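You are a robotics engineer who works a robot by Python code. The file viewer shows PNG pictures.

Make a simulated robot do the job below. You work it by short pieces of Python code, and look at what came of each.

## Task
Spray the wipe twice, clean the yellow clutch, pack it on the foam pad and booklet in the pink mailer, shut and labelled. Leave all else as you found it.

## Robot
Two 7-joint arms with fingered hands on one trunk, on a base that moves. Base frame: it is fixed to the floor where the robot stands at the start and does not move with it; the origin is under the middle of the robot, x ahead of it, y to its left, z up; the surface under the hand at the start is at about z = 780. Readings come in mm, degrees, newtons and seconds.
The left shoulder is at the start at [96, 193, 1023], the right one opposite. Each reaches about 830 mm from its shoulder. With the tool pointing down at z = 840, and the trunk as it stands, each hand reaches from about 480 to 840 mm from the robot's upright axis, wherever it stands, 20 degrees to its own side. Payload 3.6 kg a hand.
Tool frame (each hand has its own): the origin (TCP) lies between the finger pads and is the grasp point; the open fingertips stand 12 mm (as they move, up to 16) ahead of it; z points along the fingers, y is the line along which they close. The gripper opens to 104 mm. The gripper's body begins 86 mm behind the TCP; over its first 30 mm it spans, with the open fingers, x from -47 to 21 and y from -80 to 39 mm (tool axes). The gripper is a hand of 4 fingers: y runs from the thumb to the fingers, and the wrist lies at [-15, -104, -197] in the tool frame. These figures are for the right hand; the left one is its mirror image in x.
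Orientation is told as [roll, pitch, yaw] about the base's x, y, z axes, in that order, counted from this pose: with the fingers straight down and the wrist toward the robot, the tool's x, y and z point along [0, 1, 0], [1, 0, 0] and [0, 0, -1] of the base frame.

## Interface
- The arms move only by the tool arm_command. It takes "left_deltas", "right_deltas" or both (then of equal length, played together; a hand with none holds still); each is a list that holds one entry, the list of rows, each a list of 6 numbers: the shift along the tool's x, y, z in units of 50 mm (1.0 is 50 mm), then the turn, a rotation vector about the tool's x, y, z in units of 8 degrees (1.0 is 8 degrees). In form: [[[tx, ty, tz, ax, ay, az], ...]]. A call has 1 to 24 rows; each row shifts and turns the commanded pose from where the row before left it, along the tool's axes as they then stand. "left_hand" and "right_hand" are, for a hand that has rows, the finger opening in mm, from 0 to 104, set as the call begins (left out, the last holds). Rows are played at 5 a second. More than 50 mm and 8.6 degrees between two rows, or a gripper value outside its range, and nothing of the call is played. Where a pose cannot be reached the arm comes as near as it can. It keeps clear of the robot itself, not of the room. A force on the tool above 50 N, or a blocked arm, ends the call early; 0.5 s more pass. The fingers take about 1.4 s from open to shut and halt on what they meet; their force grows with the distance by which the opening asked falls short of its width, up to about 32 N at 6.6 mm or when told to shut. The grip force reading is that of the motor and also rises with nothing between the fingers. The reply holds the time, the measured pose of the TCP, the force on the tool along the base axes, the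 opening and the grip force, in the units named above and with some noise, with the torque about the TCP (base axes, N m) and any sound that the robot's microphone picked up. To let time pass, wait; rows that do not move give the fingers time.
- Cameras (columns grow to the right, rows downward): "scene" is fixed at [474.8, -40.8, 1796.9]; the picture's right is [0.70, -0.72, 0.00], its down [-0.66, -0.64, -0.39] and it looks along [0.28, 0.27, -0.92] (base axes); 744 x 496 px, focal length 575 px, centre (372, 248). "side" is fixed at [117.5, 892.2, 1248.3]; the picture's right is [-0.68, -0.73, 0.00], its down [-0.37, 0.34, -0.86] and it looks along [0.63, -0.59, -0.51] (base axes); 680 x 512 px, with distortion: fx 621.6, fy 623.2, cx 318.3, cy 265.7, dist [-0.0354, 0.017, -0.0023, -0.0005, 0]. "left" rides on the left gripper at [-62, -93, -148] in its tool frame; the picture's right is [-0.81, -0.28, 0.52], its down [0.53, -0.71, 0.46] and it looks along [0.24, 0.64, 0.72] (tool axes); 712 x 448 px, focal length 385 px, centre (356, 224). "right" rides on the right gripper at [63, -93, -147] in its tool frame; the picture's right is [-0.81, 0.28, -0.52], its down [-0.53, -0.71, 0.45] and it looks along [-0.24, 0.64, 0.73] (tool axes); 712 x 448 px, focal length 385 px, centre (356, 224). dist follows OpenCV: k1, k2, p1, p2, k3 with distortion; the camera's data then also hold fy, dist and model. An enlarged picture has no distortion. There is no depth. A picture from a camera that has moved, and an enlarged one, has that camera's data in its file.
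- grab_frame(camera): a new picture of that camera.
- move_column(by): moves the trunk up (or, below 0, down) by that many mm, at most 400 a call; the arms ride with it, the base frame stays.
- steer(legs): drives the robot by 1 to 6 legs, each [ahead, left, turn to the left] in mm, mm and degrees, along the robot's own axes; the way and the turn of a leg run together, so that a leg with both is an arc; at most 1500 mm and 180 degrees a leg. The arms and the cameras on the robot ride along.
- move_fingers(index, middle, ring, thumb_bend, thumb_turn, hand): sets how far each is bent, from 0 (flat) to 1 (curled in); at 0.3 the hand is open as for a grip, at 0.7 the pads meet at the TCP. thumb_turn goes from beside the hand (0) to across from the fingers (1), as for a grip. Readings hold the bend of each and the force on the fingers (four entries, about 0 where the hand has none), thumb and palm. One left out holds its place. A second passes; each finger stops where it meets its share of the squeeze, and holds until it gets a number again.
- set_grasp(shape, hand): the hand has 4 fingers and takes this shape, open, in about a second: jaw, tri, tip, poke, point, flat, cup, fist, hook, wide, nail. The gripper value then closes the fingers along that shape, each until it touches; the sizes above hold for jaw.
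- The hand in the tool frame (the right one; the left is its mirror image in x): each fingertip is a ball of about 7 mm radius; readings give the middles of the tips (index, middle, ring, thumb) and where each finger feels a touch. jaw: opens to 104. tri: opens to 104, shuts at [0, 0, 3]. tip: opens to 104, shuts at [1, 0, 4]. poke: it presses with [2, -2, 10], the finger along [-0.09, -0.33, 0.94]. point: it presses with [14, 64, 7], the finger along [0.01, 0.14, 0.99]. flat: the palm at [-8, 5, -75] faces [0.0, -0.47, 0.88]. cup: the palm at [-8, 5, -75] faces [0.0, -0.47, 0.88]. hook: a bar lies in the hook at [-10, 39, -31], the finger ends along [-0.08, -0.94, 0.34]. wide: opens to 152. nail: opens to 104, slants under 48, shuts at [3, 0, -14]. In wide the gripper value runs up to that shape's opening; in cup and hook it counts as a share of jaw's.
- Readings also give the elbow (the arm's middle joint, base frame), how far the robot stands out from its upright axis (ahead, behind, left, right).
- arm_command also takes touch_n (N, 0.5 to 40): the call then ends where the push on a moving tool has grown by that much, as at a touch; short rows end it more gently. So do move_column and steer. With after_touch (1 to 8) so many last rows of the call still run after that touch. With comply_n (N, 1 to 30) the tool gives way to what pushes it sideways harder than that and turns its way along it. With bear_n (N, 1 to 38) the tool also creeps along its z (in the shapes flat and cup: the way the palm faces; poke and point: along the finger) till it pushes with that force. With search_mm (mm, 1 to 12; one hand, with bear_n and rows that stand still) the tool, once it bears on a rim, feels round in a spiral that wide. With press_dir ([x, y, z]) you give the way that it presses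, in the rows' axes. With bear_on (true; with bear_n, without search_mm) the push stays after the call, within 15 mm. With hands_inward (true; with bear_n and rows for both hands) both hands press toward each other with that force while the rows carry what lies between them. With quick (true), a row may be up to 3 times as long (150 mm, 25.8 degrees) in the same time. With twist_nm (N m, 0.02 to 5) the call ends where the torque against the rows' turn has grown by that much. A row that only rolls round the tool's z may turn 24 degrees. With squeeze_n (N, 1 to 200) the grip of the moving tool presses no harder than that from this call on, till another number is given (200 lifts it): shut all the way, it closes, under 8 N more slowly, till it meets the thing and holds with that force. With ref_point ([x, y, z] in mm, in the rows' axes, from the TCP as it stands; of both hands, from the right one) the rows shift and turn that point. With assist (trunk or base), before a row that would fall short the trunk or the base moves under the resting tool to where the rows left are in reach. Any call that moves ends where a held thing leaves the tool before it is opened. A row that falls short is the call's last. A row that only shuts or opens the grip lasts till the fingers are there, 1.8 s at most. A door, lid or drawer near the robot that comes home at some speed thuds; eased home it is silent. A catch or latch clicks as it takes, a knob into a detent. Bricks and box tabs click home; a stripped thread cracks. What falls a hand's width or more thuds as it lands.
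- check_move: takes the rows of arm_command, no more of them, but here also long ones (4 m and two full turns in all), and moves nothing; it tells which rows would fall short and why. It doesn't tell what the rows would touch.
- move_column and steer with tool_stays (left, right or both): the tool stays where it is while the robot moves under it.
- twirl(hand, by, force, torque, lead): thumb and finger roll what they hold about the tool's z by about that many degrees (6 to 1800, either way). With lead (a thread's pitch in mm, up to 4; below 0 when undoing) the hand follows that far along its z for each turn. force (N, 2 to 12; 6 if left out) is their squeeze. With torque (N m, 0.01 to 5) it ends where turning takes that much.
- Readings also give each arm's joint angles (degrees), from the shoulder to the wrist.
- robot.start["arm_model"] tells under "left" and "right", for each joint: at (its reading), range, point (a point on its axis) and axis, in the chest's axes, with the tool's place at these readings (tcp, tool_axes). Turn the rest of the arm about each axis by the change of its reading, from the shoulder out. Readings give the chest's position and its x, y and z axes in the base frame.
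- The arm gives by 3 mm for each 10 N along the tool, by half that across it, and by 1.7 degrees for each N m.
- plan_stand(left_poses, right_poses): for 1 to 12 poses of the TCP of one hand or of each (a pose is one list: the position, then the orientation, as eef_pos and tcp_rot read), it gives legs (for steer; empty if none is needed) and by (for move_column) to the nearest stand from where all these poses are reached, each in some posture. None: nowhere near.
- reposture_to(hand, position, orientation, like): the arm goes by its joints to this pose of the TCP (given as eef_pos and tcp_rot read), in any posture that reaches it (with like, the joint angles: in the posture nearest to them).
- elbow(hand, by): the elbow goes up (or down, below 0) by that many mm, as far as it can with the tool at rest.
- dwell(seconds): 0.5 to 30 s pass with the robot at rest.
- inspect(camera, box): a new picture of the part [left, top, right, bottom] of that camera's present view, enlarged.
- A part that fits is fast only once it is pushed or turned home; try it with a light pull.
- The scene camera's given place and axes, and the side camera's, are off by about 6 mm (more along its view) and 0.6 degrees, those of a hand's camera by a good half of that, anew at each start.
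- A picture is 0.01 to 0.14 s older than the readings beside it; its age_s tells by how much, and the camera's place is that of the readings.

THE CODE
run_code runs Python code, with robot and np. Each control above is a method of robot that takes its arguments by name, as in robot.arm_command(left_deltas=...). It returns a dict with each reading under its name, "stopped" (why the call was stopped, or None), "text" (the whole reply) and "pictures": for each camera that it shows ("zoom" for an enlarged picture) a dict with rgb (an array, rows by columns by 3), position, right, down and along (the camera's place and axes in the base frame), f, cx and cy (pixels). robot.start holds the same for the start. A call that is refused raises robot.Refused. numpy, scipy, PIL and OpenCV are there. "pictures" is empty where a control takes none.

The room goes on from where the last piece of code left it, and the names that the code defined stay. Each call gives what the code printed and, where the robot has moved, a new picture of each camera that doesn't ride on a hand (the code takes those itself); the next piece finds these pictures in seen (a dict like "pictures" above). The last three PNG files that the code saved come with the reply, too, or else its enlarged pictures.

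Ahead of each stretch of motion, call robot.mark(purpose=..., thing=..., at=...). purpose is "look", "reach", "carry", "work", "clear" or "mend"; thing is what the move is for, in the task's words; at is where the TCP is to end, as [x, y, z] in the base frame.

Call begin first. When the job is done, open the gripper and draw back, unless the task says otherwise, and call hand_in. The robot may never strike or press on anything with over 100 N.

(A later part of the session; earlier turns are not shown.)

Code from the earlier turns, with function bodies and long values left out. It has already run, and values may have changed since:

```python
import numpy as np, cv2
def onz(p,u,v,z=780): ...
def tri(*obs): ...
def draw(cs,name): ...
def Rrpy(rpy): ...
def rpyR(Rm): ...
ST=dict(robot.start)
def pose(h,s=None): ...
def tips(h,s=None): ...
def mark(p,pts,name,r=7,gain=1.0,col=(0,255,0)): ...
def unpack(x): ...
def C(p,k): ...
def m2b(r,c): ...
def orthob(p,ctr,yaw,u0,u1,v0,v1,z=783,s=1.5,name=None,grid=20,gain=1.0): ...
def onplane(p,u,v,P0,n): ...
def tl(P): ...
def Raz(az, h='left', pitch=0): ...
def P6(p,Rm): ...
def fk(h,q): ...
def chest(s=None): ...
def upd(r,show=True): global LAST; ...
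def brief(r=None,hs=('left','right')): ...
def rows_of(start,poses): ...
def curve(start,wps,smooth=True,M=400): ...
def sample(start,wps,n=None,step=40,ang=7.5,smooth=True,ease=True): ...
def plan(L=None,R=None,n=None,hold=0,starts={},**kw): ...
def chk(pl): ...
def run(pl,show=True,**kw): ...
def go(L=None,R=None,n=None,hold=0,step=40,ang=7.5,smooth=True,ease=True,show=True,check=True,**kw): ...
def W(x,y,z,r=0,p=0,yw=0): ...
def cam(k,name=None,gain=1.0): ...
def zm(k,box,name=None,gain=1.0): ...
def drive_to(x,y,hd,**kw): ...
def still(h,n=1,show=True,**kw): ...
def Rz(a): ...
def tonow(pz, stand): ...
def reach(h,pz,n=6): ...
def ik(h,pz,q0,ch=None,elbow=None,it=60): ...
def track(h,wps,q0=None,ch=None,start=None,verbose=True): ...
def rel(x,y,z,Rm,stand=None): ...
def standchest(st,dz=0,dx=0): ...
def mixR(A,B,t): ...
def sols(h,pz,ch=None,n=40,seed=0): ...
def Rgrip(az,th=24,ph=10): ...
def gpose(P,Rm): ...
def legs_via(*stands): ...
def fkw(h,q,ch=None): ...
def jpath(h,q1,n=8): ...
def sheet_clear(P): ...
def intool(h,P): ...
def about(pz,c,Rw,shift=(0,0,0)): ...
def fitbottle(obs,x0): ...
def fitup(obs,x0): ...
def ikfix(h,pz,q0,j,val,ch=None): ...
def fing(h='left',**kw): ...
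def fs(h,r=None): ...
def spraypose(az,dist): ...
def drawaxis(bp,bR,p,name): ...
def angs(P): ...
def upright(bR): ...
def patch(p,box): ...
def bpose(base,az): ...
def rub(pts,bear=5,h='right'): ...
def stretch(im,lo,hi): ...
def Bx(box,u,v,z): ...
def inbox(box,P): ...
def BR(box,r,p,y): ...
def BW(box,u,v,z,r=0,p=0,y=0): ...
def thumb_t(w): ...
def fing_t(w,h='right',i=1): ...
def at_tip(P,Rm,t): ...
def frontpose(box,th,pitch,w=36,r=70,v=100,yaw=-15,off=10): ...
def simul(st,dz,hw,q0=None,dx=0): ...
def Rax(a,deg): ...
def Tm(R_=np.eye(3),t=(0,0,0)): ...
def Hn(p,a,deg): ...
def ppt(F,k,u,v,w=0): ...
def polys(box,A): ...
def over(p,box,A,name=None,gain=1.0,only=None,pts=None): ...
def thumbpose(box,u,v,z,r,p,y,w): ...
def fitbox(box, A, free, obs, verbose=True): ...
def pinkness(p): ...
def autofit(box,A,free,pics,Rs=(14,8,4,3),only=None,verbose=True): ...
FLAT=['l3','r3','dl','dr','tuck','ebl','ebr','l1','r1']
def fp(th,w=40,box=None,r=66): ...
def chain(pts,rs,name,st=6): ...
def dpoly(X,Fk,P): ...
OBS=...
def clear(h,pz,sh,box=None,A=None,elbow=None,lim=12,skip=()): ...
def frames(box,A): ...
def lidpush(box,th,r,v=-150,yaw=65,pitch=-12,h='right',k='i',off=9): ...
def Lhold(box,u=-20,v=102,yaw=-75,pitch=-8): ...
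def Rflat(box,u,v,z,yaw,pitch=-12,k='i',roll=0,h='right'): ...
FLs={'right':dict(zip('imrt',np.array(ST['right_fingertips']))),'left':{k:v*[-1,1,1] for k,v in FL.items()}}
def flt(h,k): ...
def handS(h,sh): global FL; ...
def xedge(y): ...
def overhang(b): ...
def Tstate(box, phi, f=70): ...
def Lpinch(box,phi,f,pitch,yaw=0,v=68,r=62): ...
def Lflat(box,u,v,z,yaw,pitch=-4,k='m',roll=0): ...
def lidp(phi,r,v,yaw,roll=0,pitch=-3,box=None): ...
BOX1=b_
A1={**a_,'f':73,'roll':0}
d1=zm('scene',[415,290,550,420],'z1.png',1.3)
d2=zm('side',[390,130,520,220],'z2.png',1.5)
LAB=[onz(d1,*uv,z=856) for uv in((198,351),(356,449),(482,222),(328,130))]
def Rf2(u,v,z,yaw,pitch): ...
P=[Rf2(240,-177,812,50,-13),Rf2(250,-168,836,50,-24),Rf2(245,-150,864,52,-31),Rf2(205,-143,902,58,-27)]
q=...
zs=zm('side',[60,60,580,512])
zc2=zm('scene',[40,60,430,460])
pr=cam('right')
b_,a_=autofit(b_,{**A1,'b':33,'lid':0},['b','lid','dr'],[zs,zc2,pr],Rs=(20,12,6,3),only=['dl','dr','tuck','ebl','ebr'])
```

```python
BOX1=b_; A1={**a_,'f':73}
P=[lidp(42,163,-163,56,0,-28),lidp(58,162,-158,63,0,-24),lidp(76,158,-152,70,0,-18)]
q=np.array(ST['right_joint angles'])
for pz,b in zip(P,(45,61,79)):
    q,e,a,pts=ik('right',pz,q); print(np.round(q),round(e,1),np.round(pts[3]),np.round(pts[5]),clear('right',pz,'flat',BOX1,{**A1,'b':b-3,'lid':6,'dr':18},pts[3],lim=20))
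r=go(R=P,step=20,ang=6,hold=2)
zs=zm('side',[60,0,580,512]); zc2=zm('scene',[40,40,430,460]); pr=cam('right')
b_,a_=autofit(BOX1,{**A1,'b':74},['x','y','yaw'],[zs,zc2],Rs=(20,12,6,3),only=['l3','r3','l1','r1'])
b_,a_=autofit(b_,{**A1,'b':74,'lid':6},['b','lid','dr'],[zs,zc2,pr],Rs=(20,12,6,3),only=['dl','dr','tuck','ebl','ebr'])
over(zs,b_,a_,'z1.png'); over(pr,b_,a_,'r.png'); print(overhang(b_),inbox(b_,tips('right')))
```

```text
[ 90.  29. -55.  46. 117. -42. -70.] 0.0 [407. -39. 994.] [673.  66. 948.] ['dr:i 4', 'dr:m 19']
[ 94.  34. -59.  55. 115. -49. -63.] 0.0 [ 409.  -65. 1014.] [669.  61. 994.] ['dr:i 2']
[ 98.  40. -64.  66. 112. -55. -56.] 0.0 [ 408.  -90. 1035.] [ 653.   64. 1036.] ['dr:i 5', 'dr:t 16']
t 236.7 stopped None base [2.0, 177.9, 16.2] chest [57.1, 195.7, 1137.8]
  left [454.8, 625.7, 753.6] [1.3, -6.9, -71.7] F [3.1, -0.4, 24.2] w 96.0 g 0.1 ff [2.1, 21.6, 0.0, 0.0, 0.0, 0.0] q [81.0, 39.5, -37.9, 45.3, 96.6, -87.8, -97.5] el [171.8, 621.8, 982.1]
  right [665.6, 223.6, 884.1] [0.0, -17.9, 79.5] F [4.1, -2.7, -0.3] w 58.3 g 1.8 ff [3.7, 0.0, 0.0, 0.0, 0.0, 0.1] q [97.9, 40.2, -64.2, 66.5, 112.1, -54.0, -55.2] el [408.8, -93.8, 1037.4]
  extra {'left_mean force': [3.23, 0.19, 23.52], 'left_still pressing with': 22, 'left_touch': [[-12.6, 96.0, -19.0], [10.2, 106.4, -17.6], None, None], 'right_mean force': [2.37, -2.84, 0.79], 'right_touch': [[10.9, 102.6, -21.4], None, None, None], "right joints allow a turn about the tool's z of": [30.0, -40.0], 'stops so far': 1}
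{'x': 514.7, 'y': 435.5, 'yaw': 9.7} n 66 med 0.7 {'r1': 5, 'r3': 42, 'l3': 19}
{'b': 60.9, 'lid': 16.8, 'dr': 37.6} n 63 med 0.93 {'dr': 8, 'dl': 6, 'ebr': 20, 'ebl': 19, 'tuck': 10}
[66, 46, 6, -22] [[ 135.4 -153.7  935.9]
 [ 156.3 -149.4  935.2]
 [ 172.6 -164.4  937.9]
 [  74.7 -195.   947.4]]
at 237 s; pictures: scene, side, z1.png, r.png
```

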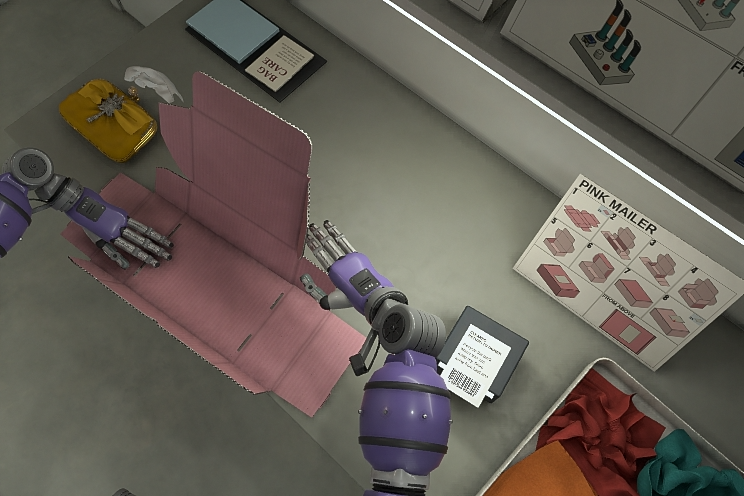

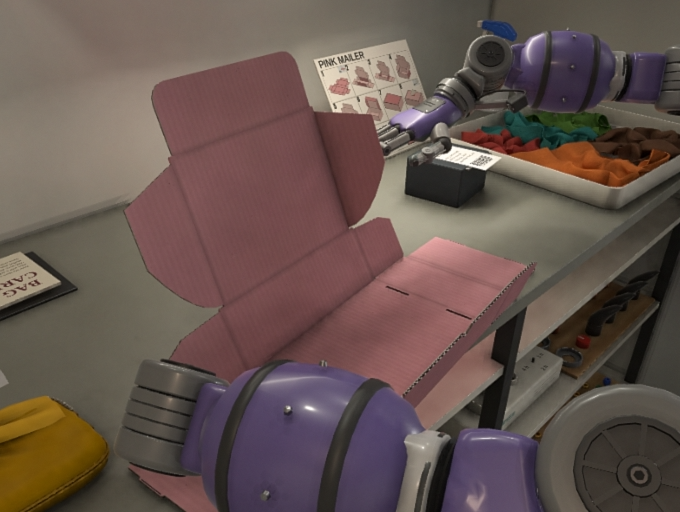

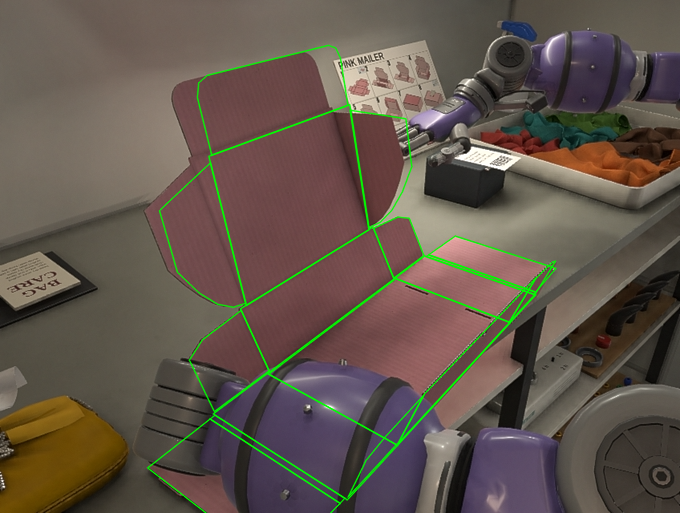

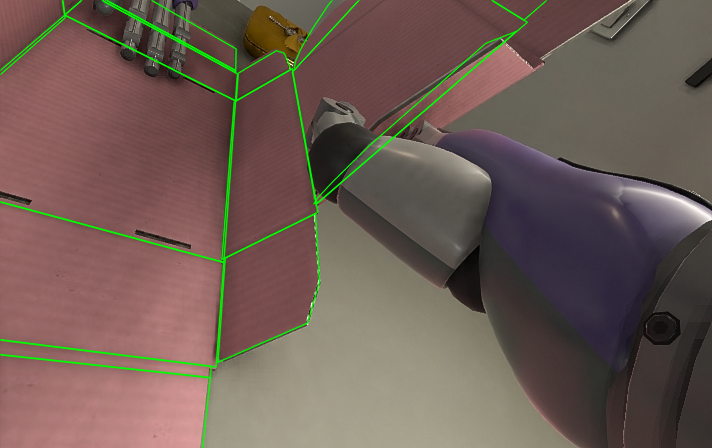

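```python
BOX1=b_; A1={**a_,'lid':9}
P=[lidp(68,152,-143,73,0,-18),lidp(71,140,-132,76,0,-16),lidp(88,126,-131,76,2,-12),lidp(108,118,-131,76,10,-6)]
q=np.array(ST['right_joint angles'])
for pz,b in zip(P,(60,68,88,108)):
    q,e,a,pts=ik('right',pz,q); print(np.round(q),round(e,1),np.round(pts[3]),clear('right',pz,'flat',BOX1,{**A1,'b':b,'lid':8,'dr':20},pts[3],lim=20))
r=go(R=P,step=16,ang=6,hold=2)
zs=zm('side',[60,0,580,512],'z1.png'); zc2=zm('scene',[40,40,430,460],'z2.png'); pr=cam('right','r.png')
b_,a_=autofit(BOX1,{**A1,'b':106},['x','y','yaw'],[zs,zc2],Rs=(20,12,6,3),only=['l3','r3','l1','r1'])
b_,a_=autofit(b_,{**A1,'b':106,'lid':8,'dr':20},['b','lid','dr'],[zs,zc2,pr],Rs=(30,20,12,6,3),only=['dl','dr','tuck','ebl','ebr'])
over(zs,b_,a_,'z1.png'); over(pr,b_,a_,'r.png'); print(overhang(b_),inbox(b_,tips('right')))
```

```text
[ 99.  32. -63.  52. 115. -59. -66.] 0.0 [ 419.  -52. 1036.] ['lid:i 17', 'lid:m 13', 'dr:i -7', 'dr:m 4']
[100.  31. -64.  51. 114. -61. -66.] 0.0 [ 421.  -44. 1037.] ['lid:i 4', 'lid:m 17', 'dr:i -5', 'dr:m 17', 'dr:t 17', 'dr:palm 12']
[ 98.  40. -68.  71. 108. -55. -54.] 0.0 [ 407.  -91. 1038.] ['lid:i 3', 'dr:i 0', 'dr:t 6', 'dr:palm 14']
[ 98.  48. -74.  91.  95. -47. -41.] 0.0 [ 391. -132. 1047.] ['lid:i 3', 'lid:m 19', 'dr:i -1', 'dr:m 19', 'dr:t -3', 'dr:palm 19']
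t 240.1 stopped None base [2.0, 177.9, 16.2] chest [56.8, 196.2, 1137.9]
  left [456.1, 627.2, 753.2] [1.3, -6.9, -71.7] F [2.3, 1.3, 23.7] w 96.0 g 0.1 ff [0.1, 23.1, 0.1, 0.0, 0.0, 0.0] q [80.9, 39.5, -37.8, 45.4, 96.6, -87.7, -97.6] el [170.9, 621.6, 980.7]
  right [601.1, 225.4, 853.4] [-9.9, -8.3, 87.9] F [0.8, 0.8, 0.6] w 57.0 g 0.0 ff [0.0, 0.0, 0.0, 0.1, 0.0, 0.1] q [99.0, 48.0, -74.7, 89.9, 96.4, -46.3, -43.1] el [396.2, -128.4, 1046.8]
  extra {'left_mean force': [3.18, 0.59, 23.68], 'left_still pressing with': 22, 'left_touch': [None, [10.2, 106.9, -16.6], None, None], 'right_mean force': [0.19, -0.17, -0.06], "right joints allow a turn about the tool's z of": [190.0, -140.0], 'stops so far': 1}
{'x': 515.7, 'y': 437.2, 'yaw': 10.5} n 55 med 0.68 {'r1': 5, 'r3': 29, 'l3': 21}
{'b': 112.2, 'lid': 2.5, 'dr': 17.7} n 10 med 0.79 {'dl': 1, 'ebl': 3, 'ebr': 1, 'tuck': 5}
[69, 46, 3, -27] [[  50.7 -129.9  889. ]
 [  74.  -128.5  885.7]
 [  92.1 -138.7  897.1]
 [  -3.5 -176.8  902.7]]
at 240 s; pictures: scene, side, z2.png, z1.png, r.png
```

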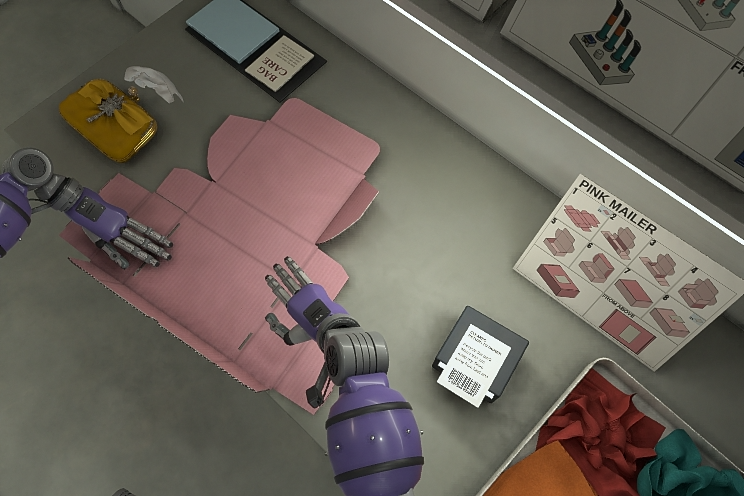

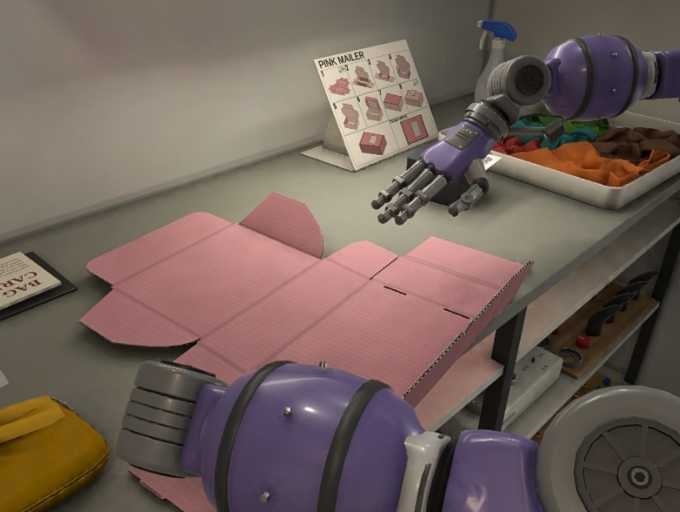

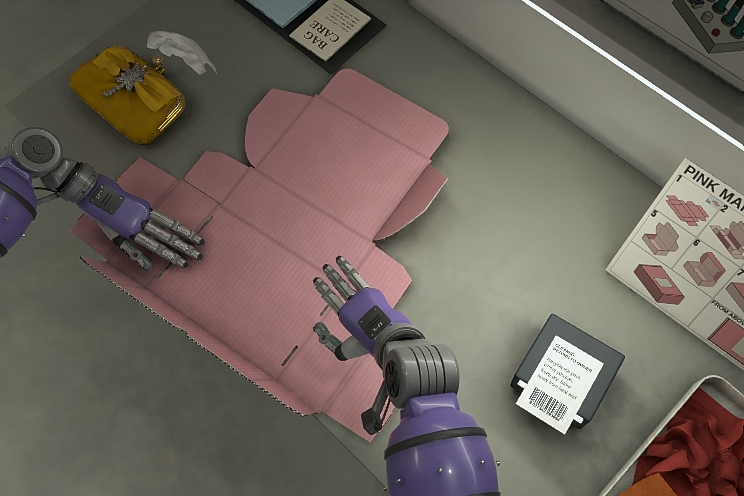

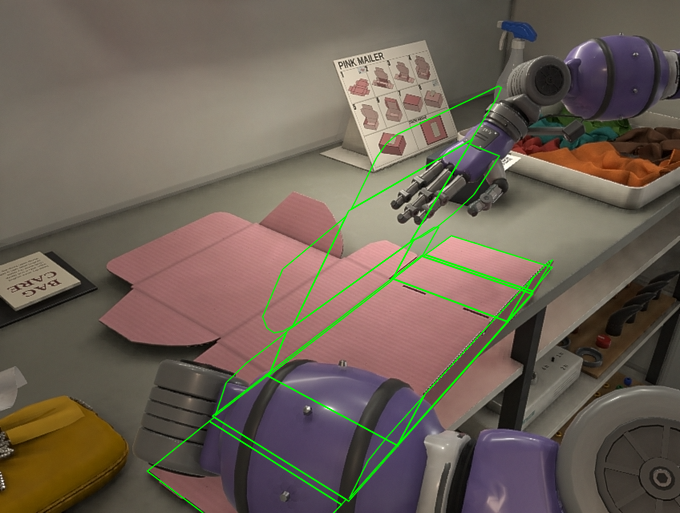

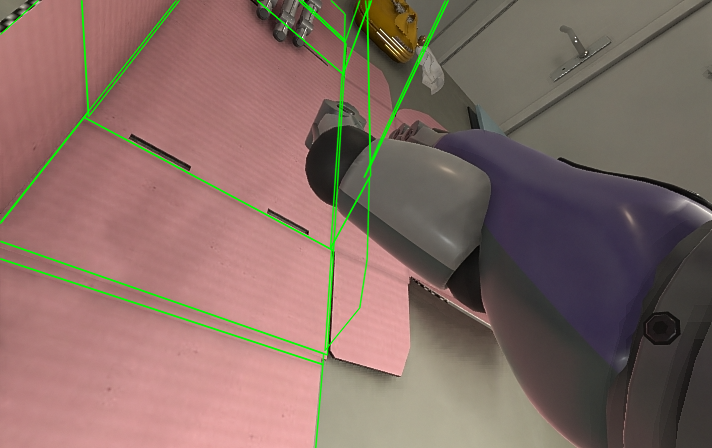

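```python
BOX1=b_
b_,a_=autofit(BOX1,{**A1,'b':14,'lid':-3,'dr':50},['b','lid','dr'],[zs,zc2],Rs=(30,20,12,6,3),only=['dl','dr','tuck','ebl','ebr'])
b_,a_=autofit(b_,a_,['x','y','yaw','b','lid','dr','tuck'],[zs,zc2],Rs=(6,3),only=FLAT)
over(zs,b_,a_,'z1.png'); over(zc2,b_,a_,'z2.png'); print(np.round(inbox(b_,polys(b_,a_)['lid'])))
```

```text
{'b': 7.5, 'lid': -4.8, 'dr': 40.3} n 134 med 0.54 {'dr': 28, 'dl': 27, 'ebr': 17, 'ebl': 12, 'tuck': 50}
{'x': 515.7, 'y': 439.2, 'yaw': 10.6, 'b': 7.4, 'lid': -4.4, 'dr': 38.3, 'tuck': -1.1} n 190 med 0.42 {'r3': 27, 'dr': 28, 'l3': 23, 'r1': 3, 'dl': 29, 'ebr': 17, 'ebl': 11, 'tuck': 52}
[[ 171. -121.  794.]
 [ 171.  121.  794.]
 [ 345.  121.  803.]
 [ 345. -121.  803.]]
at 240 s; pictures: z1.png, z2.png
```

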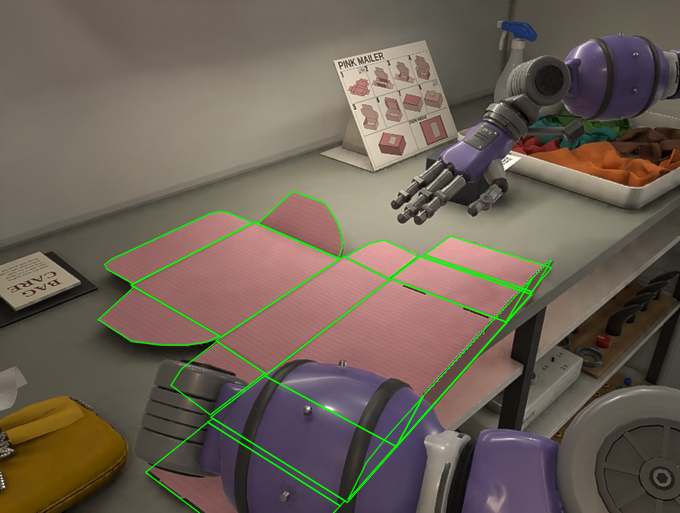

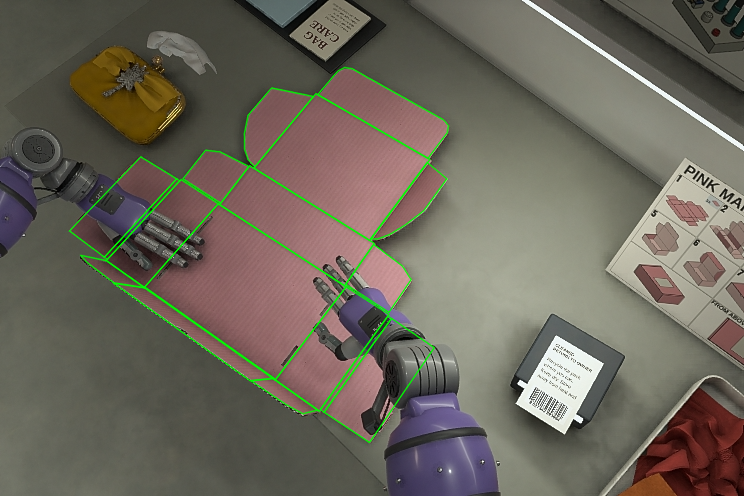

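```python
BOX1=b_; A1={**a_,'f':72}
FLs['right']=dict(zip('imrt',np.array([[12.2,94.1,-22.6],[-11.2,103.4,-15.1],[-32.4,93.1,-18.8],[44.1,54.2,-47.3]])))
def Rh(box,P,yaw,pitch,roll=0,k='t',h='right'):
    # roll>0: thumb side down, about the hand's heading
    s=1 if h=='right' else -1
    return at_tip(Bx(box,*P),Rz(box[1]+yaw)@Rax([-s,0,0],roll)@Rrpy([0,pitch,0]),flt(h,k))
def lidt(phi,r,v,yaw,pitch,roll,box=None):
    a=np.radians(phi); return Rh(box or BOX1,(89+r*np.cos(a),v,781.5+r*np.sin(a)),yaw,pitch,roll)
def tp(h,pz,box): return np.round(inbox(box,[pz[0]+pz[1]@flt(h,k) for k in 'imrt'])).astype(int).tolist()
INS=[Rh(BOX1,(196,-205,800),55,-17,8),Rh(BOX1,(202,-150,796),55,-18,8),Rh(BOX1,(206,-90,796),55,-18,8)]
ARC=[(25,118,-90,57,-18,6),(50,116,-90,60,-16,4),(75,112,-90,63,-14,4),(100,108,-90,65,-12,4),(120,104,-90,65,-10,4),(133,100,-90,65,-8,4)]
for st in[(2,178,16.2),(62,190,19)]:
    ch=standchest(st,102,-21); print(st,ch[0])
    q=np.array(ST['right_joint angles'])
    for pz,b in zip(INS+[lidt(*w) for w in ARC],[7,9,14]+[w[0]+3 for w in ARC]):
        q,e,a,pts=ik('right',pz,q,ch); print(b,np.round(q),round(e,1),np.round(pts[3]),tp('right',pz,BOX1) if b<20 else '',clear('right',pz,'flat',BOX1,{**A1,'b':b,'lid':-4 if b<20 else 3},pts[3],lim=12) if st[0]>10 else '')
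    q,e,a,pts=ik('left',pose('left'),ST['left_joint angles'],ch); print('L',np.round(q),e,np.round(pts[3]))
```

```text
(2, 178, 16.2) [  58.6  194.4 1136.1]
7 [103.  10. -51.   4. 114. -48. -95.] 32.0 [ 418.   66. 1018.] [[249, -187, 793], [275, -191, 791], [286, -212, 795], [196, -205, 800]] 
9 [102.   4. -47.   4. 109. -44. -94.] 45.9 [ 410.   94. 1013.] [[255, -132, 789], [281, -136, 788], [292, -157, 792], [202, -150, 796]] 
14 [102.  -2. -45.   4. 104. -40. -90.] 64.6 [ 398.  125. 1011.] [[259, -72, 789], [285, -76, 788], [296, -97, 792], [206, -90, 796]] 
28 [106.  -1. -45.   4. 102. -44. -85.] 38.2 [ 408.  120. 1032.]  
53 [ 170.  -23.   -8.    2.  139. -115. -172.] 859.6 [ 274.  187. 1341.]  
78 [ 170.  -20.    1.    2.  146. -115. -172.] 851.5 [ 283.  172. 1346.]  
103 [ 170.  -23.   -6.    2.  138. -115. -172.] 801.5 [ 274.  186. 1341.]  
123 [ 170.  -17.   -0.    2.  143. -115. -172.] 821.0 [ 290.  159. 1349.]  
136 [ 170.  -23.   -4.    2.  138. -115. -172.] 808.5 [ 274.  186. 1342.]  
L [ 88.  39. -37.  44.  96. -89. -98.] 8.184521845061439e-07 [174. 617. 982.]
(62, 190, 19) [ 117.7  209.2 1136.1]
7 [ 91.  38. -64.  56. 108. -32. -63.] 0.0 [461. -56. 982.] [[249, -187, 793], [275, -191, 791], [286, -212, 795], [196, -205, 800]] ['table:i 5', 'table:m 4', 'table:r 7']
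9 [ 93.  31. -67.  53. 104. -29. -59.] 0.0 [468. -20. 978.] [[255, -132, 789], [281, -136, 788], [292, -157, 792], [202, -150, 796]] ['table:i 2', 'table:m 1', 'table:r 4', 'table:t 8', 'lid:i 8', 'ebr:t 12', 'dr:i 7', 'dr:t 10']
14 [ 96.  24. -71.  49. 100. -26. -52.] 0.0 [474.  22. 980.] [[259, -72, 789], [285, -76, 788], [296, -97, 792], [206, -90, 796]] ['table:i 2', 'table:m 1', 'table:r 4', 'table:t 8', 'b:t 8', 'lid:i -9', 'lid:m -8', 'lid:r 3', 'lid:t -7', 'ebr:t 3', 'dr:i -10', 'dr:m -8', 'dr:r 3', 'dr:t -8', 'dr:palm -15']
28 [ 99.  28. -73.  56.  99. -29. -45.] 0.0 [480.   3. 997.]  ['lid:i -7', 'lid:m 3', 'lid:t -10', 'lid:palm 11', 'dr:i -7', 'dr:m 2', 'dr:t -11', 'dr:palm -13']
53 [104.  35. -78.  70.  95. -32. -33.] 0.0 [ 485.  -31. 1022.]  ['lid:i 3', 'lid:t -10', 'lid:palm 7', 'dr:i 3', 'dr:t -11', 'dr:palm -3']
78 [107.  41. -82.  84.  88. -33. -21.] 0.0 [ 483.  -62. 1041.]  ['lid:t -10', 'lid:palm 10', 'dr:t -10', 'dr:palm 8']
103 [108.  46. -85.  95.  80. -34. -11.] 0.0 [ 476.  -86. 1049.]  ['lid:t -8', 'dr:t -7']
123 [107.  48. -87. 103.  71. -34.  -0.] 0.0 [ 470.  -98. 1047.]  ['lid:t -4', 'dr:t -3']
136 [106.  48. -88. 105.  66. -35.   4.] 0.0 [ 468. -100. 1042.]  ['b:t 10', 'lid:t -3', 'dr:t -0']
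L [ 76.  46. -35.  65.  99. -86. -90.] 4.945143215122071e-06 [156. 652. 963.]
at 240 s; pictures: none, as the robot has not moved
```

```python
robot.mark(purpose='mend',thing='pink mailer back wall',at=[float(x) for x in INS[-1][0]])
r=upd(robot.set_grasp(shape='flat',hand='right'),False); fs('right')
r=upd(robot.steer(legs=[drive_to(62,190,19)],tool_stays='left'))
r=still('left',4,bear_n=32,bear_on=True)
zs=zm('side',[60,110,580,512]); zc2=zm('scene',[40,60,430,460])
b_,a_=autofit(BOX1,A1,['x','y','yaw','b','lid','dr'],[zs,zc2],Rs=(12,6,3),only=FLAT)
over(zc2,b_,a_,'z2.png'); print(inbox(b_,tips('left')),inbox(b_,tips('right')),ST['right_fingertips'])
```

```text
t 241.0 tips [[11.2, 97.0, -24.1], [-11.0, 102.1, -13.9], [-31.8, 98.6, -24.7], [40.9, 58.0, -47.4]] bend [0.0, 0.01, 0.0, 0.32, 0.0] ff [0.0, 0.1, 0.0, 0.1, 0.0, 0.0] touch None F None {}
t 243.6 stopped None base [59.3, 192.9, 18.7] chest [114.7, 210.9, 1136.4]
  left [454.6, 627.5, 753.2] [1.2, -6.8, -71.5] F [4.2, 0.6, 23.3] w 0.0 g 0.1 ff [1.7, 21.7, 0.0, 0.0, 0.0, 0.0] q [69.9, 46.8, -35.3, 66.2, 99.6, -84.6, -89.9] el [154.4, 656.7, 966.8]
  right [656.8, 264.8, 855.0] [-9.8, -8.3, 90.7] F [0.3, 0.6, 0.0] w 0.1 g 0.0 ff [0.1, 0.1, 0.0, 0.0, 0.1, 0.0] q [99.0, 48.1, -74.7, 90.0, 96.4, -46.3, -43.2] el [467.4, -100.4, 1045.9]
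  extra {'left_still pressing with': 22, 'left_touch': [[-12.2, 95.7, -20.1], [11.0, 106.9, -18.5], None, None], 'stops so far': 1}
t 244.8 stopped None base [59.3, 192.8, 18.7] chest [114.5, 210.4, 1136.4]
  left [455.8, 628.6, 748.4] [1.5, -7.8, -71.8] F [4.2, -2.0, 29.8] w 95.9 g 0.1 ff [1.7, 24.3, 2.8, 0.0, 0.0, 0.0] q [69.9, 46.1, -35.0, 64.0, 100.3, -84.9, -92.1] el [156.0, 654.8, 963.9]
  right [656.6, 264.4, 855.0] [-9.9, -8.3, 90.7] F [-0.4, -0.1, -0.4] w 0.1 g 0.1 ff [0.0, 0.0, 0.1, 0.1, 0.1, 0.1] q [99.0, 48.1, -74.7, 90.0, 96.4, -46.3, -43.2] el [467.4, -100.4, 1045.9]
  extra {'left_mean force': [4.14, -1.03, 27.76], 'left_still pressing with': 32, 'left_touch': [[-11.6, 96.9, -21.9], [10.1, 108.8, -20.0], [33.5, 98.0, -20.0], None], 'right_mean force': [0.14, -0.11, -0.23], "left joints allow a turn about the tool's z of": [90.0, -300.0], 'stops so far': 1}
{'x': 515.5, 'y': 439.1, 'yaw': 10.5, 'b': 7.2, 'lid': -4.2, 'dr': 38.4} n 185 med 0.36 {'r3': 30, 'dr': 27, 'l3': 20, 'r1': 3, 'dl': 30, 'ebr': 10, 'ebl': 13, 'tuck': 52}
[[-24.4 102.6 787.7]
 [ -0.3  95.1 786.8]
 [ 20.6 107.8 786.7]
 [-58.7 141.8 802.5]] [[ 107.6 -103.5  890.6]
 [ 131.1 -101.2  887.1]
 [ 149.3 -110.3  898.7]
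 [  67.8 -138.4  902.6]] [[11.2, 97.0, -24.1], [-10.5, 102.7, -15.9], [-31.8, 98.6, -24.7], [40.9, 58.0, -47.4]]
at 245 s; pictures: scene, side, z2.png
```

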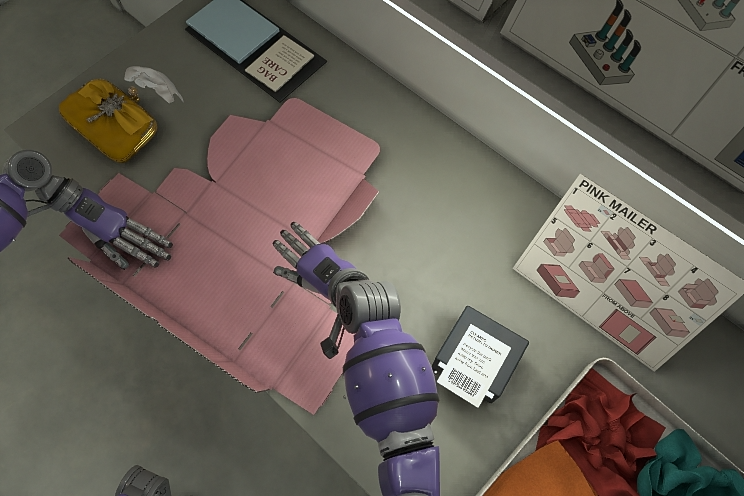

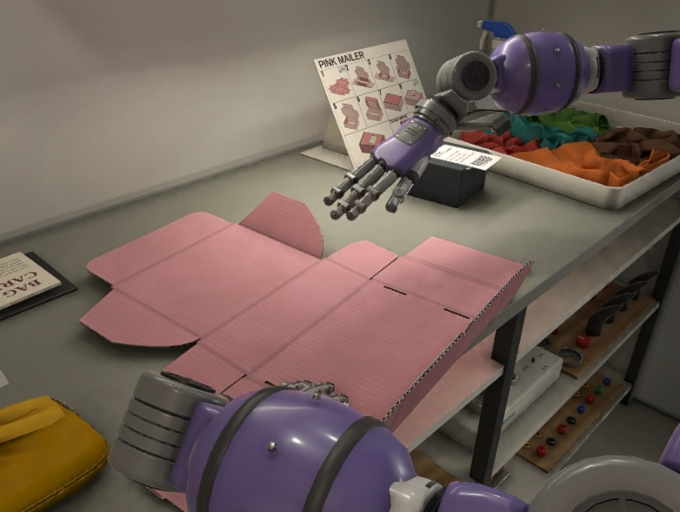

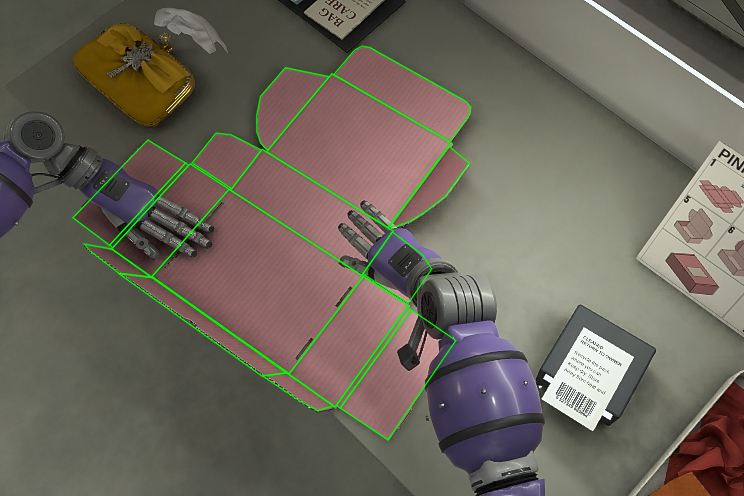

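```python
BOX1=b_; A1={**a_,'f':72}
FLs['right']=dict(zip('imrt',np.array(ST['right_fingertips'])))
INS=[Rh(BOX1,(150,-205,872),63,-10,6),Rh(BOX1,(194,-216,822),57,-12,6),Rh(BOX1,(202,-185,801),55,-17,6),Rh(BOX1,(206,-145,797),55,-20,6),Rh(BOX1,(209,-99,797),55,-20,6)]
q=np.array(ST['right_joint angles'])
for s in sample(pose('right'),INS,step=20):
    q,e,a,pts=ik('right',s,q); print(round(e,1),tp('right',s,BOX1),clear('right',s,'flat',BOX1,A1,pts[3],lim=9))
```

```text
0.0 [[116, -113, 890], [140, -112, 886], [158, -121, 898], [76, -147, 902]] []
0.0 [[131, -130, 887], [154, -129, 884], [172, -140, 895], [89, -162, 900]] []
0.0 [[146, -146, 883], [170, -146, 879], [187, -157, 890], [103, -176, 895]] []
0.0 [[162, -160, 876], [186, -162, 872], [202, -174, 883], [118, -189, 889]] []
0.0 [[180, -173, 868], [203, -176, 863], [219, -189, 874], [134, -199, 881]] []
0.0 [[199, -182, 858], [222, -186, 853], [238, -200, 863], [152, -206, 871]] []
0.0 [[215, -187, 846], [238, -192, 841], [253, -207, 851], [167, -210, 858]] ['dr:m 6']
0.0 [[229, -192, 832], [252, -197, 827], [266, -212, 837], [180, -213, 844]] []
0.0 [[241, -196, 816], [263, -202, 812], [277, -217, 822], [191, -216, 828]] []
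0.0 [[246, -192, 803], [269, -198, 799], [282, -214, 808], [196, -211, 813]] []
0.0 [[250, -178, 796], [273, -184, 792], [286, -201, 801], [200, -196, 805]] ['table:i 8', 'table:m 4']
0.0 [[253, -161, 793], [276, -168, 789], [289, -185, 798], [203, -180, 800]] ['table:i 5', 'table:m 1']
0.0 [[255, -144, 791], [278, -150, 787], [291, -167, 797], [205, -163, 797]] ['table:i 4', 'table:m -0']
0.0 [[257, -126, 792], [279, -132, 788], [292, -149, 797], [206, -145, 797]] ['table:i 4', 'table:m 1', 'lid:i -2', 'lid:m 6', 'dr:i -2', 'dr:m 5', 'dr:t 3']
0.0 [[258, -107, 792], [281, -113, 788], [294, -130, 797], [208, -126, 797]] ['table:i 4', 'table:m 1', 'lid:i -8', 'lid:m -5', 'lid:r 2', 'lid:t -2', 'ebr:t 7', 'dr:i -8', 'dr:m -4', 'dr:r -3', 'dr:t -8', 'dr:palm 3']
0.0 [[259, -88, 792], [282, -94, 788], [295, -111, 797], [209, -107, 797]] ['table:i 4', 'table:m 1', 'lid:i -8', 'lid:m -8', 'lid:r -8', 'lid:t -6', 'ebr:t 5', 'dr:i -10', 'dr:m -9', 'dr:r -8', 'dr:t -10', 'dr:palm -13']
0.0 [[260, -80, 792], [282, -86, 788], [295, -103, 797], [209, -99, 797]] ['table:i 4', 'table:m 1', 'lid:i -8', 'lid:m -8', 'lid:r -8', 'lid:t -6', 'ebr:t 4', 'dr:i -10', 'dr:m -10', 'dr:r -9', 'dr:t -10', 'dr:palm -15']
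at 245 s; pictures: none, as the robot has not moved
```

```python
INS=[Rh(BOX1,(150,-209,874),63,-10,6),Rh(BOX1,(194,-218,823),57,-12,6),Rh(BOX1,(202,-185,803),55,-18,7),Rh(BOX1,(206,-145,798),55,-21,7),Rh(BOX1,(209,-98,798),55,-21,7)]
r=go(R=INS,step=20,hold=1)
zs=zm('side',[60,110,580,512]); zc2=zm('scene',[40,60,430,460]); pr=cam('right')
b_,a_=autofit(BOX1,A1,['x','y','yaw'],[zs,zc2],Rs=(20,12,6,3),only=['l3','r3','l1','r1'])
b_,a_=autofit(b_,{**A1,'b':16,'dr':45},['b','lid','dr'],[zs,zc2],Rs=(30,20,12,6,3),only=['dl','dr','tuck','ebl','ebr'])
over(zs,b_,a_,'z1.png'); over(pr,b_,a_,'r.png'); print(inbox(b_,tips('right')))
```

```text
t 248.9 stopped None base [59.3, 192.8, 18.7] chest [115.9, 208.3, 1136.9]
  left [456.4, 628.2, 749.3] [1.7, -8.6, -72.1] F [4.6, -6.6, 34.1] w 95.9 g 0.0 ff [9.8, 18.0, 6.1, 0.0, 0.1, 0.0] q [69.9, 45.8, -34.7, 63.3, 100.8, -85.3, -93.0] el [158.4, 650.4, 961.2]
  right [766.8, 327.7, 737.7] [-7.4, -21.0, 68.1] F [0.6, -1.1, -0.4] w 96.2 g 0.1 ff [0.5, 0.0, 0.1, 0.0, 0.0, 0.0] q [87.3, 23.1, -66.0, 46.1, 107.6, -26.5, -63.4] el [466.8, 22.1, 971.2]
  extra {'left_still pressing with': 32, 'left_touch': [[-12.2, 95.4, -20.0], [11.0, 107.1, -18.1], [32.7, 95.8, -19.3], None], 'right_touch': [[14.5, 51.9, -74.4], None, None, None], "right joints allow a turn about the tool's z of": [0.0, -20.0], 'stops so far': 1}
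{'x': 516.0, 'y': 436.3, 'yaw': 10.6} n 50 med 0.6 {'r1': 3, 'r3': 32, 'l3': 15}
{'b': 20.0, 'lid': -2.4, 'dr': 40.7} n 128 med 1.3 {'dr': 29, 'dl': 26, 'ebr': 11, 'ebl': 14, 'tuck': 48}
[[258.3 -76.4 794.4]
 [281.9 -81.5 790.5]
 [294.5 -98.9 799.7]
 [208.7 -95.3 797.8]]
at 249 s; pictures: scene, side, z1.png, r.png
```

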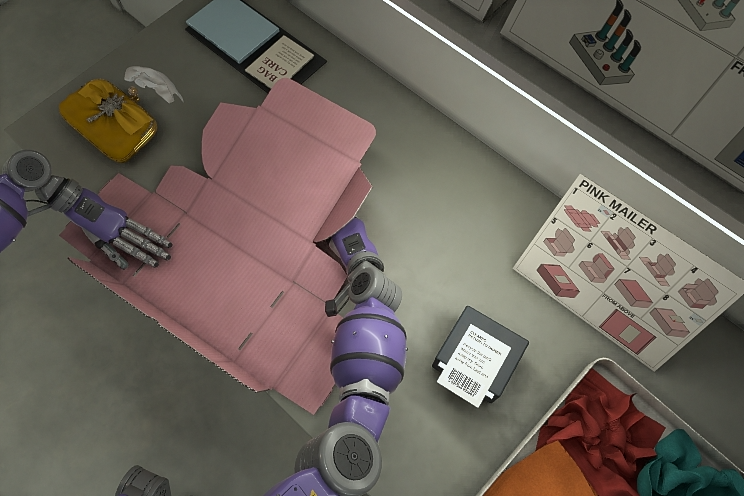

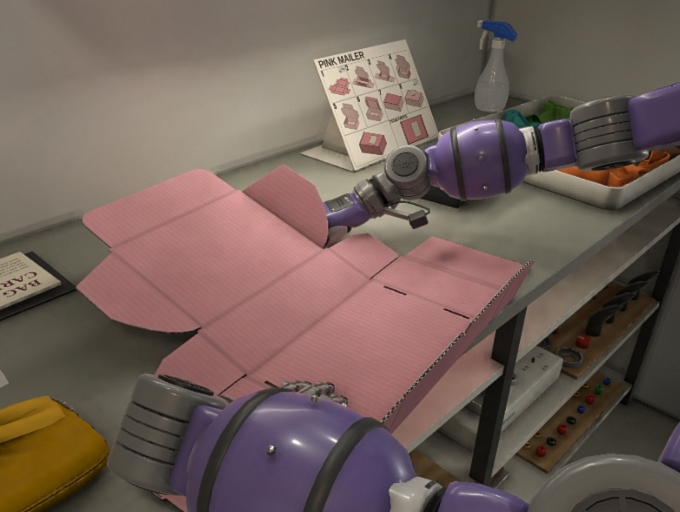

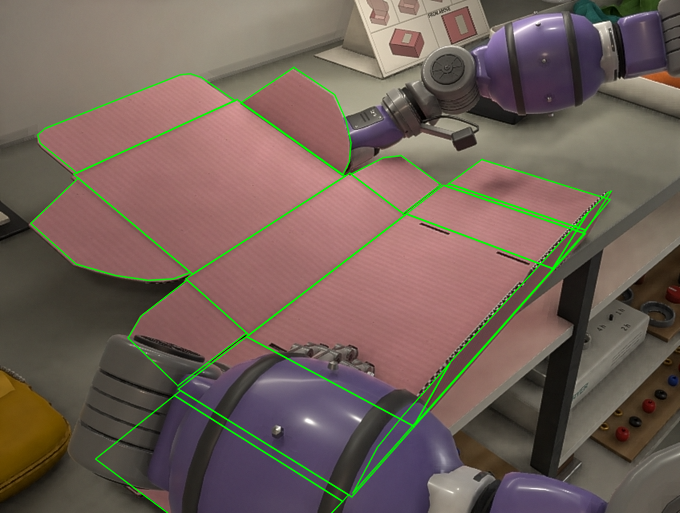

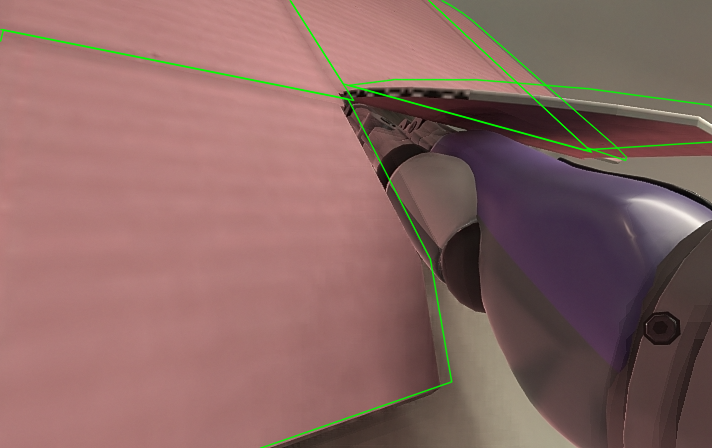

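```python
BOX1=(np.array([515.7,438.]),10.5); A1={**a_,'f':72,'dr':40}
ARC=[(25,122,-93,57,-20,6),(50,119,-90,60,-17,4),(75,114,-87,63,-14,4),(100,108,-86,65,-12,4)]
robot.mark(purpose='work',thing='pink mailer back wall',at=[float(x) for x in lidt(130,100,-86,65,-8,4)[0]])
r=go(R=[lidt(*w) for w in ARC],step=20,hold=2)
zs=zm('side',[60,0,580,512]); zc2=zm('scene',[0,40,430,460]); pr=cam('right')
b_,a_=autofit(BOX1,{**A1,'b':108},['x','y','yaw'],[zs,zc2],Rs=(20,12,6,3),only=['l3','r3','l1','r1'])
b_,a_=autofit(b_,{**A1,'b':107,'lid':4,'dr':40},['b','lid','dr'],[zs,zc2],Rs=(30,20,12,6,3),only=['dl','dr','tuck','ebl','ebr'])
over(zs,b_,a_,'z1.png'); over(pr,b_,a_,'r.png'); print(overhang(b_),inbox(b_,tips('right')))
```

```text
t 252.1 stopped None base [59.3, 192.9, 18.7] chest [115.7, 208.5, 1137.4]
  left [456.2, 628.7, 749.2] [1.6, -8.5, -72.1] F [3.6, -5.3, 34.2] w 95.9 g 0.0 ff [10.0, 20.1, 3.9, 0.1, 0.1, 0.0] q [70.0, 45.8, -34.8, 63.2, 100.7, -85.3, -93.0] el [155.7, 651.2, 964.8]
  right [633.7, 308.1, 833.0] [-3.7, -11.8, 76.2] F [1.1, -0.1, 0.5] w 0.0 g 0.0 ff [0.1, 0.1, 0.0, 0.0, 1.6, 0.0] q [101.8, 45.7, -85.4, 95.6, 80.2, -33.5, -10.6] el [475.9, -83.7, 1051.5]
  extra {'left_mean force': [4.24, -5.52, 34.12], 'left_still pressing with': 32, 'left_touch': [[-12.8, 95.0, -20.1], [10.4, 107.1, -18.1], [31.7, 95.7, -20.1], None], 'right_mean force': [1.11, 0.74, 0.8], 'right_touch': [None, None, None, [36.4, 21.1, -65.5]], "right joints allow a turn about the tool's z of": [0.0, -150.0], 'stops so far': 1}
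{'x': 515.7, 'y': 436.5, 'yaw': 10.4} n 54 med 0.61 {'r1': 5, 'r3': 27, 'l1': 5, 'l3': 17}
{'b': 104.5, 'lid': 4.1, 'dr': 40.3} n 88 med 0.58 {'dr': 12, 'dl': 21, 'ebr': 7, 'ebl': 16, 'tuck': 32}
[69, 46, 4, -27] [[117.6 -60.7 876.4]
 [141.3 -62.9 870.2]
 [157.7 -76.9 879.3]
 [ 71.5 -86.7 888. ]]
at 252 s; pictures: scene, side, z1.png, r.png
```

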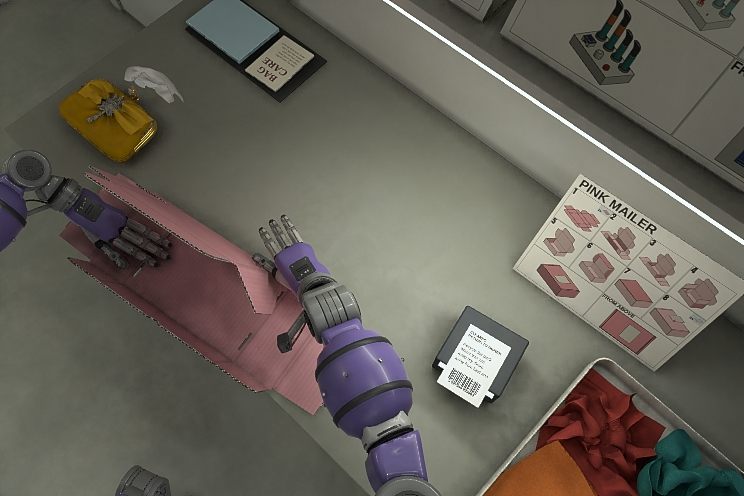

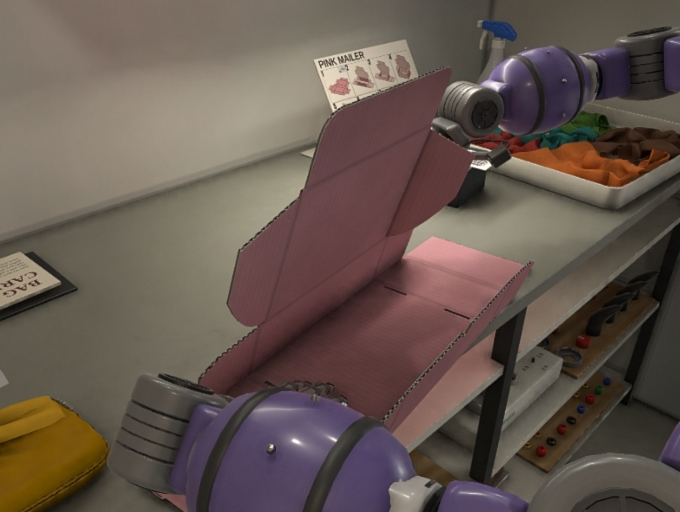

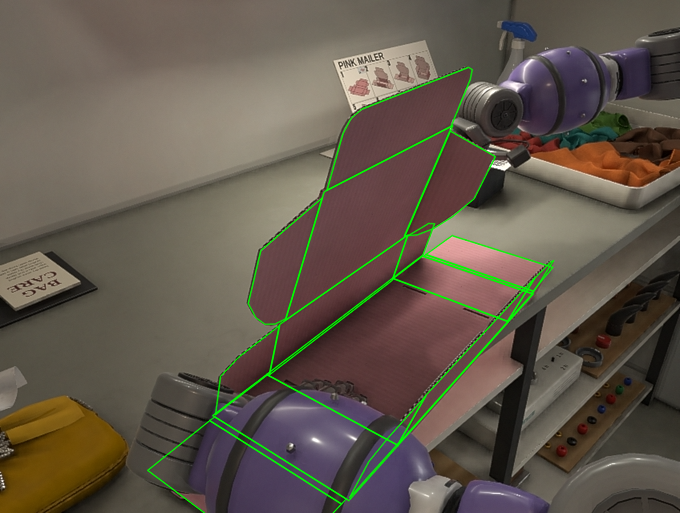

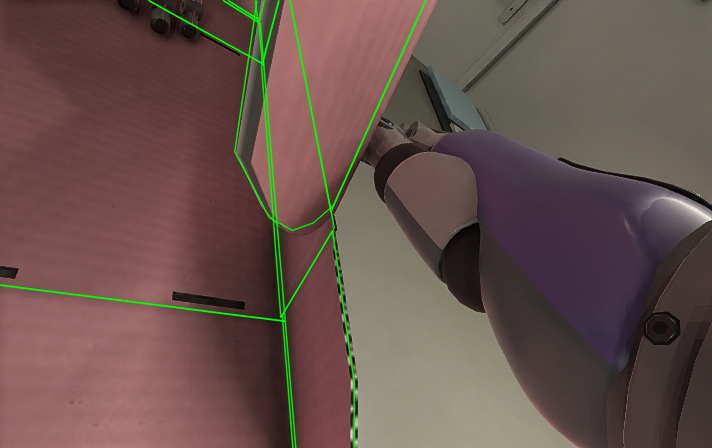

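```python
BOX1=b_; A1={**a_}
P=[lidt(118,104,-84,66,-10,4),lidt(134,100,-83,66,-8,4)]
print(clear('right',P[-1],'flat',BOX1,{**A1,'b':140,'lid':5},lim=15),clear('left',pose('left'),'flat',BOX1,{**A1,'b':141,'lid':6},lim=15))
r=go(R=P,step=14,hold=3)
zs=zm('side',[60,0,580,512]); zc2=zm('scene',[0,40,430,460]); pr=cam('right')
b_,a_=autofit(BOX1,{**A1,'b':138,'lid':5},['b','lid'],[zs,zc2],Rs=(30,20,12,6,3),only=['dl','dr','tuck','ebl','ebr'])
over(zs,b_,a_,'z1.png'); over(pr,b_,a_,'r.png'); print(inbox(b_,tips('right')))
```

```text
['b:t 11', 'lid:t 3', 'dr:t 5'] ['table:i -1', 'table:m -8', 'table:r -5', 'base:i -4', 'base:m -8', 'base:r -8', 'ebl:r 13', 'ebl:palm 10', 'dl:m 14', 'dl:palm 10', 'l1:i 7', 'l1:m 6', 'l1:r 1', 'l1:t 12']
t 254.3 stopped None base [59.3, 192.9, 18.7] chest [115.9, 208.6, 1137.4]
  left [455.9, 628.4, 749.4] [1.6, -8.5, -72.0] F [4.5, -3.3, 31.9] w 95.9 g 0.0 ff [9.8, 21.5, 1.2, 0.0, 0.1, 0.0] q [69.9, 45.9, -34.8, 63.5, 100.7, -85.2, -92.8] el [154.1, 651.9, 964.9]
  right [582.7, 299.4, 802.7] [-4.1, -8.3, 76.7] F [3.0, 0.2, 3.4] w 0.0 g 0.0 ff [0.0, 0.0, 0.0, 0.1, 4.9, 0.1] q [97.8, 48.0, -86.7, 105.5, 64.6, -35.7, 3.3] el [463.3, -98.9, 1037.4]
  extra {'left_mean force': [3.58, -4.86, 34.24], 'left_still pressing with': 32, 'left_touch': [[-12.2, 95.3, -20.1], [10.7, 107.1, -17.7], [33.2, 94.5, -19.0], None], 'right_mean force': [3.02, 0.5, 2.97], 'right_touch': [None, None, None, [45.3, 52.5, -43.4]], "right joints allow a turn about the tool's z of": [110.0, -170.0], 'stops so far': 1}
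{'b': 130.8, 'lid': 13.9} n 65 med 1.26 {'ebl': 12, 'ebr': 6, 'dr': 6, 'tuck': 41}
[[ 65.9 -57.5 840.5]
 [ 90.3 -61.3 833.3]
 [106.2 -73.2 843.6]
 [ 23.8 -83.8 854.6]]
at 254 s; pictures: scene, side, z1.png, r.png
```

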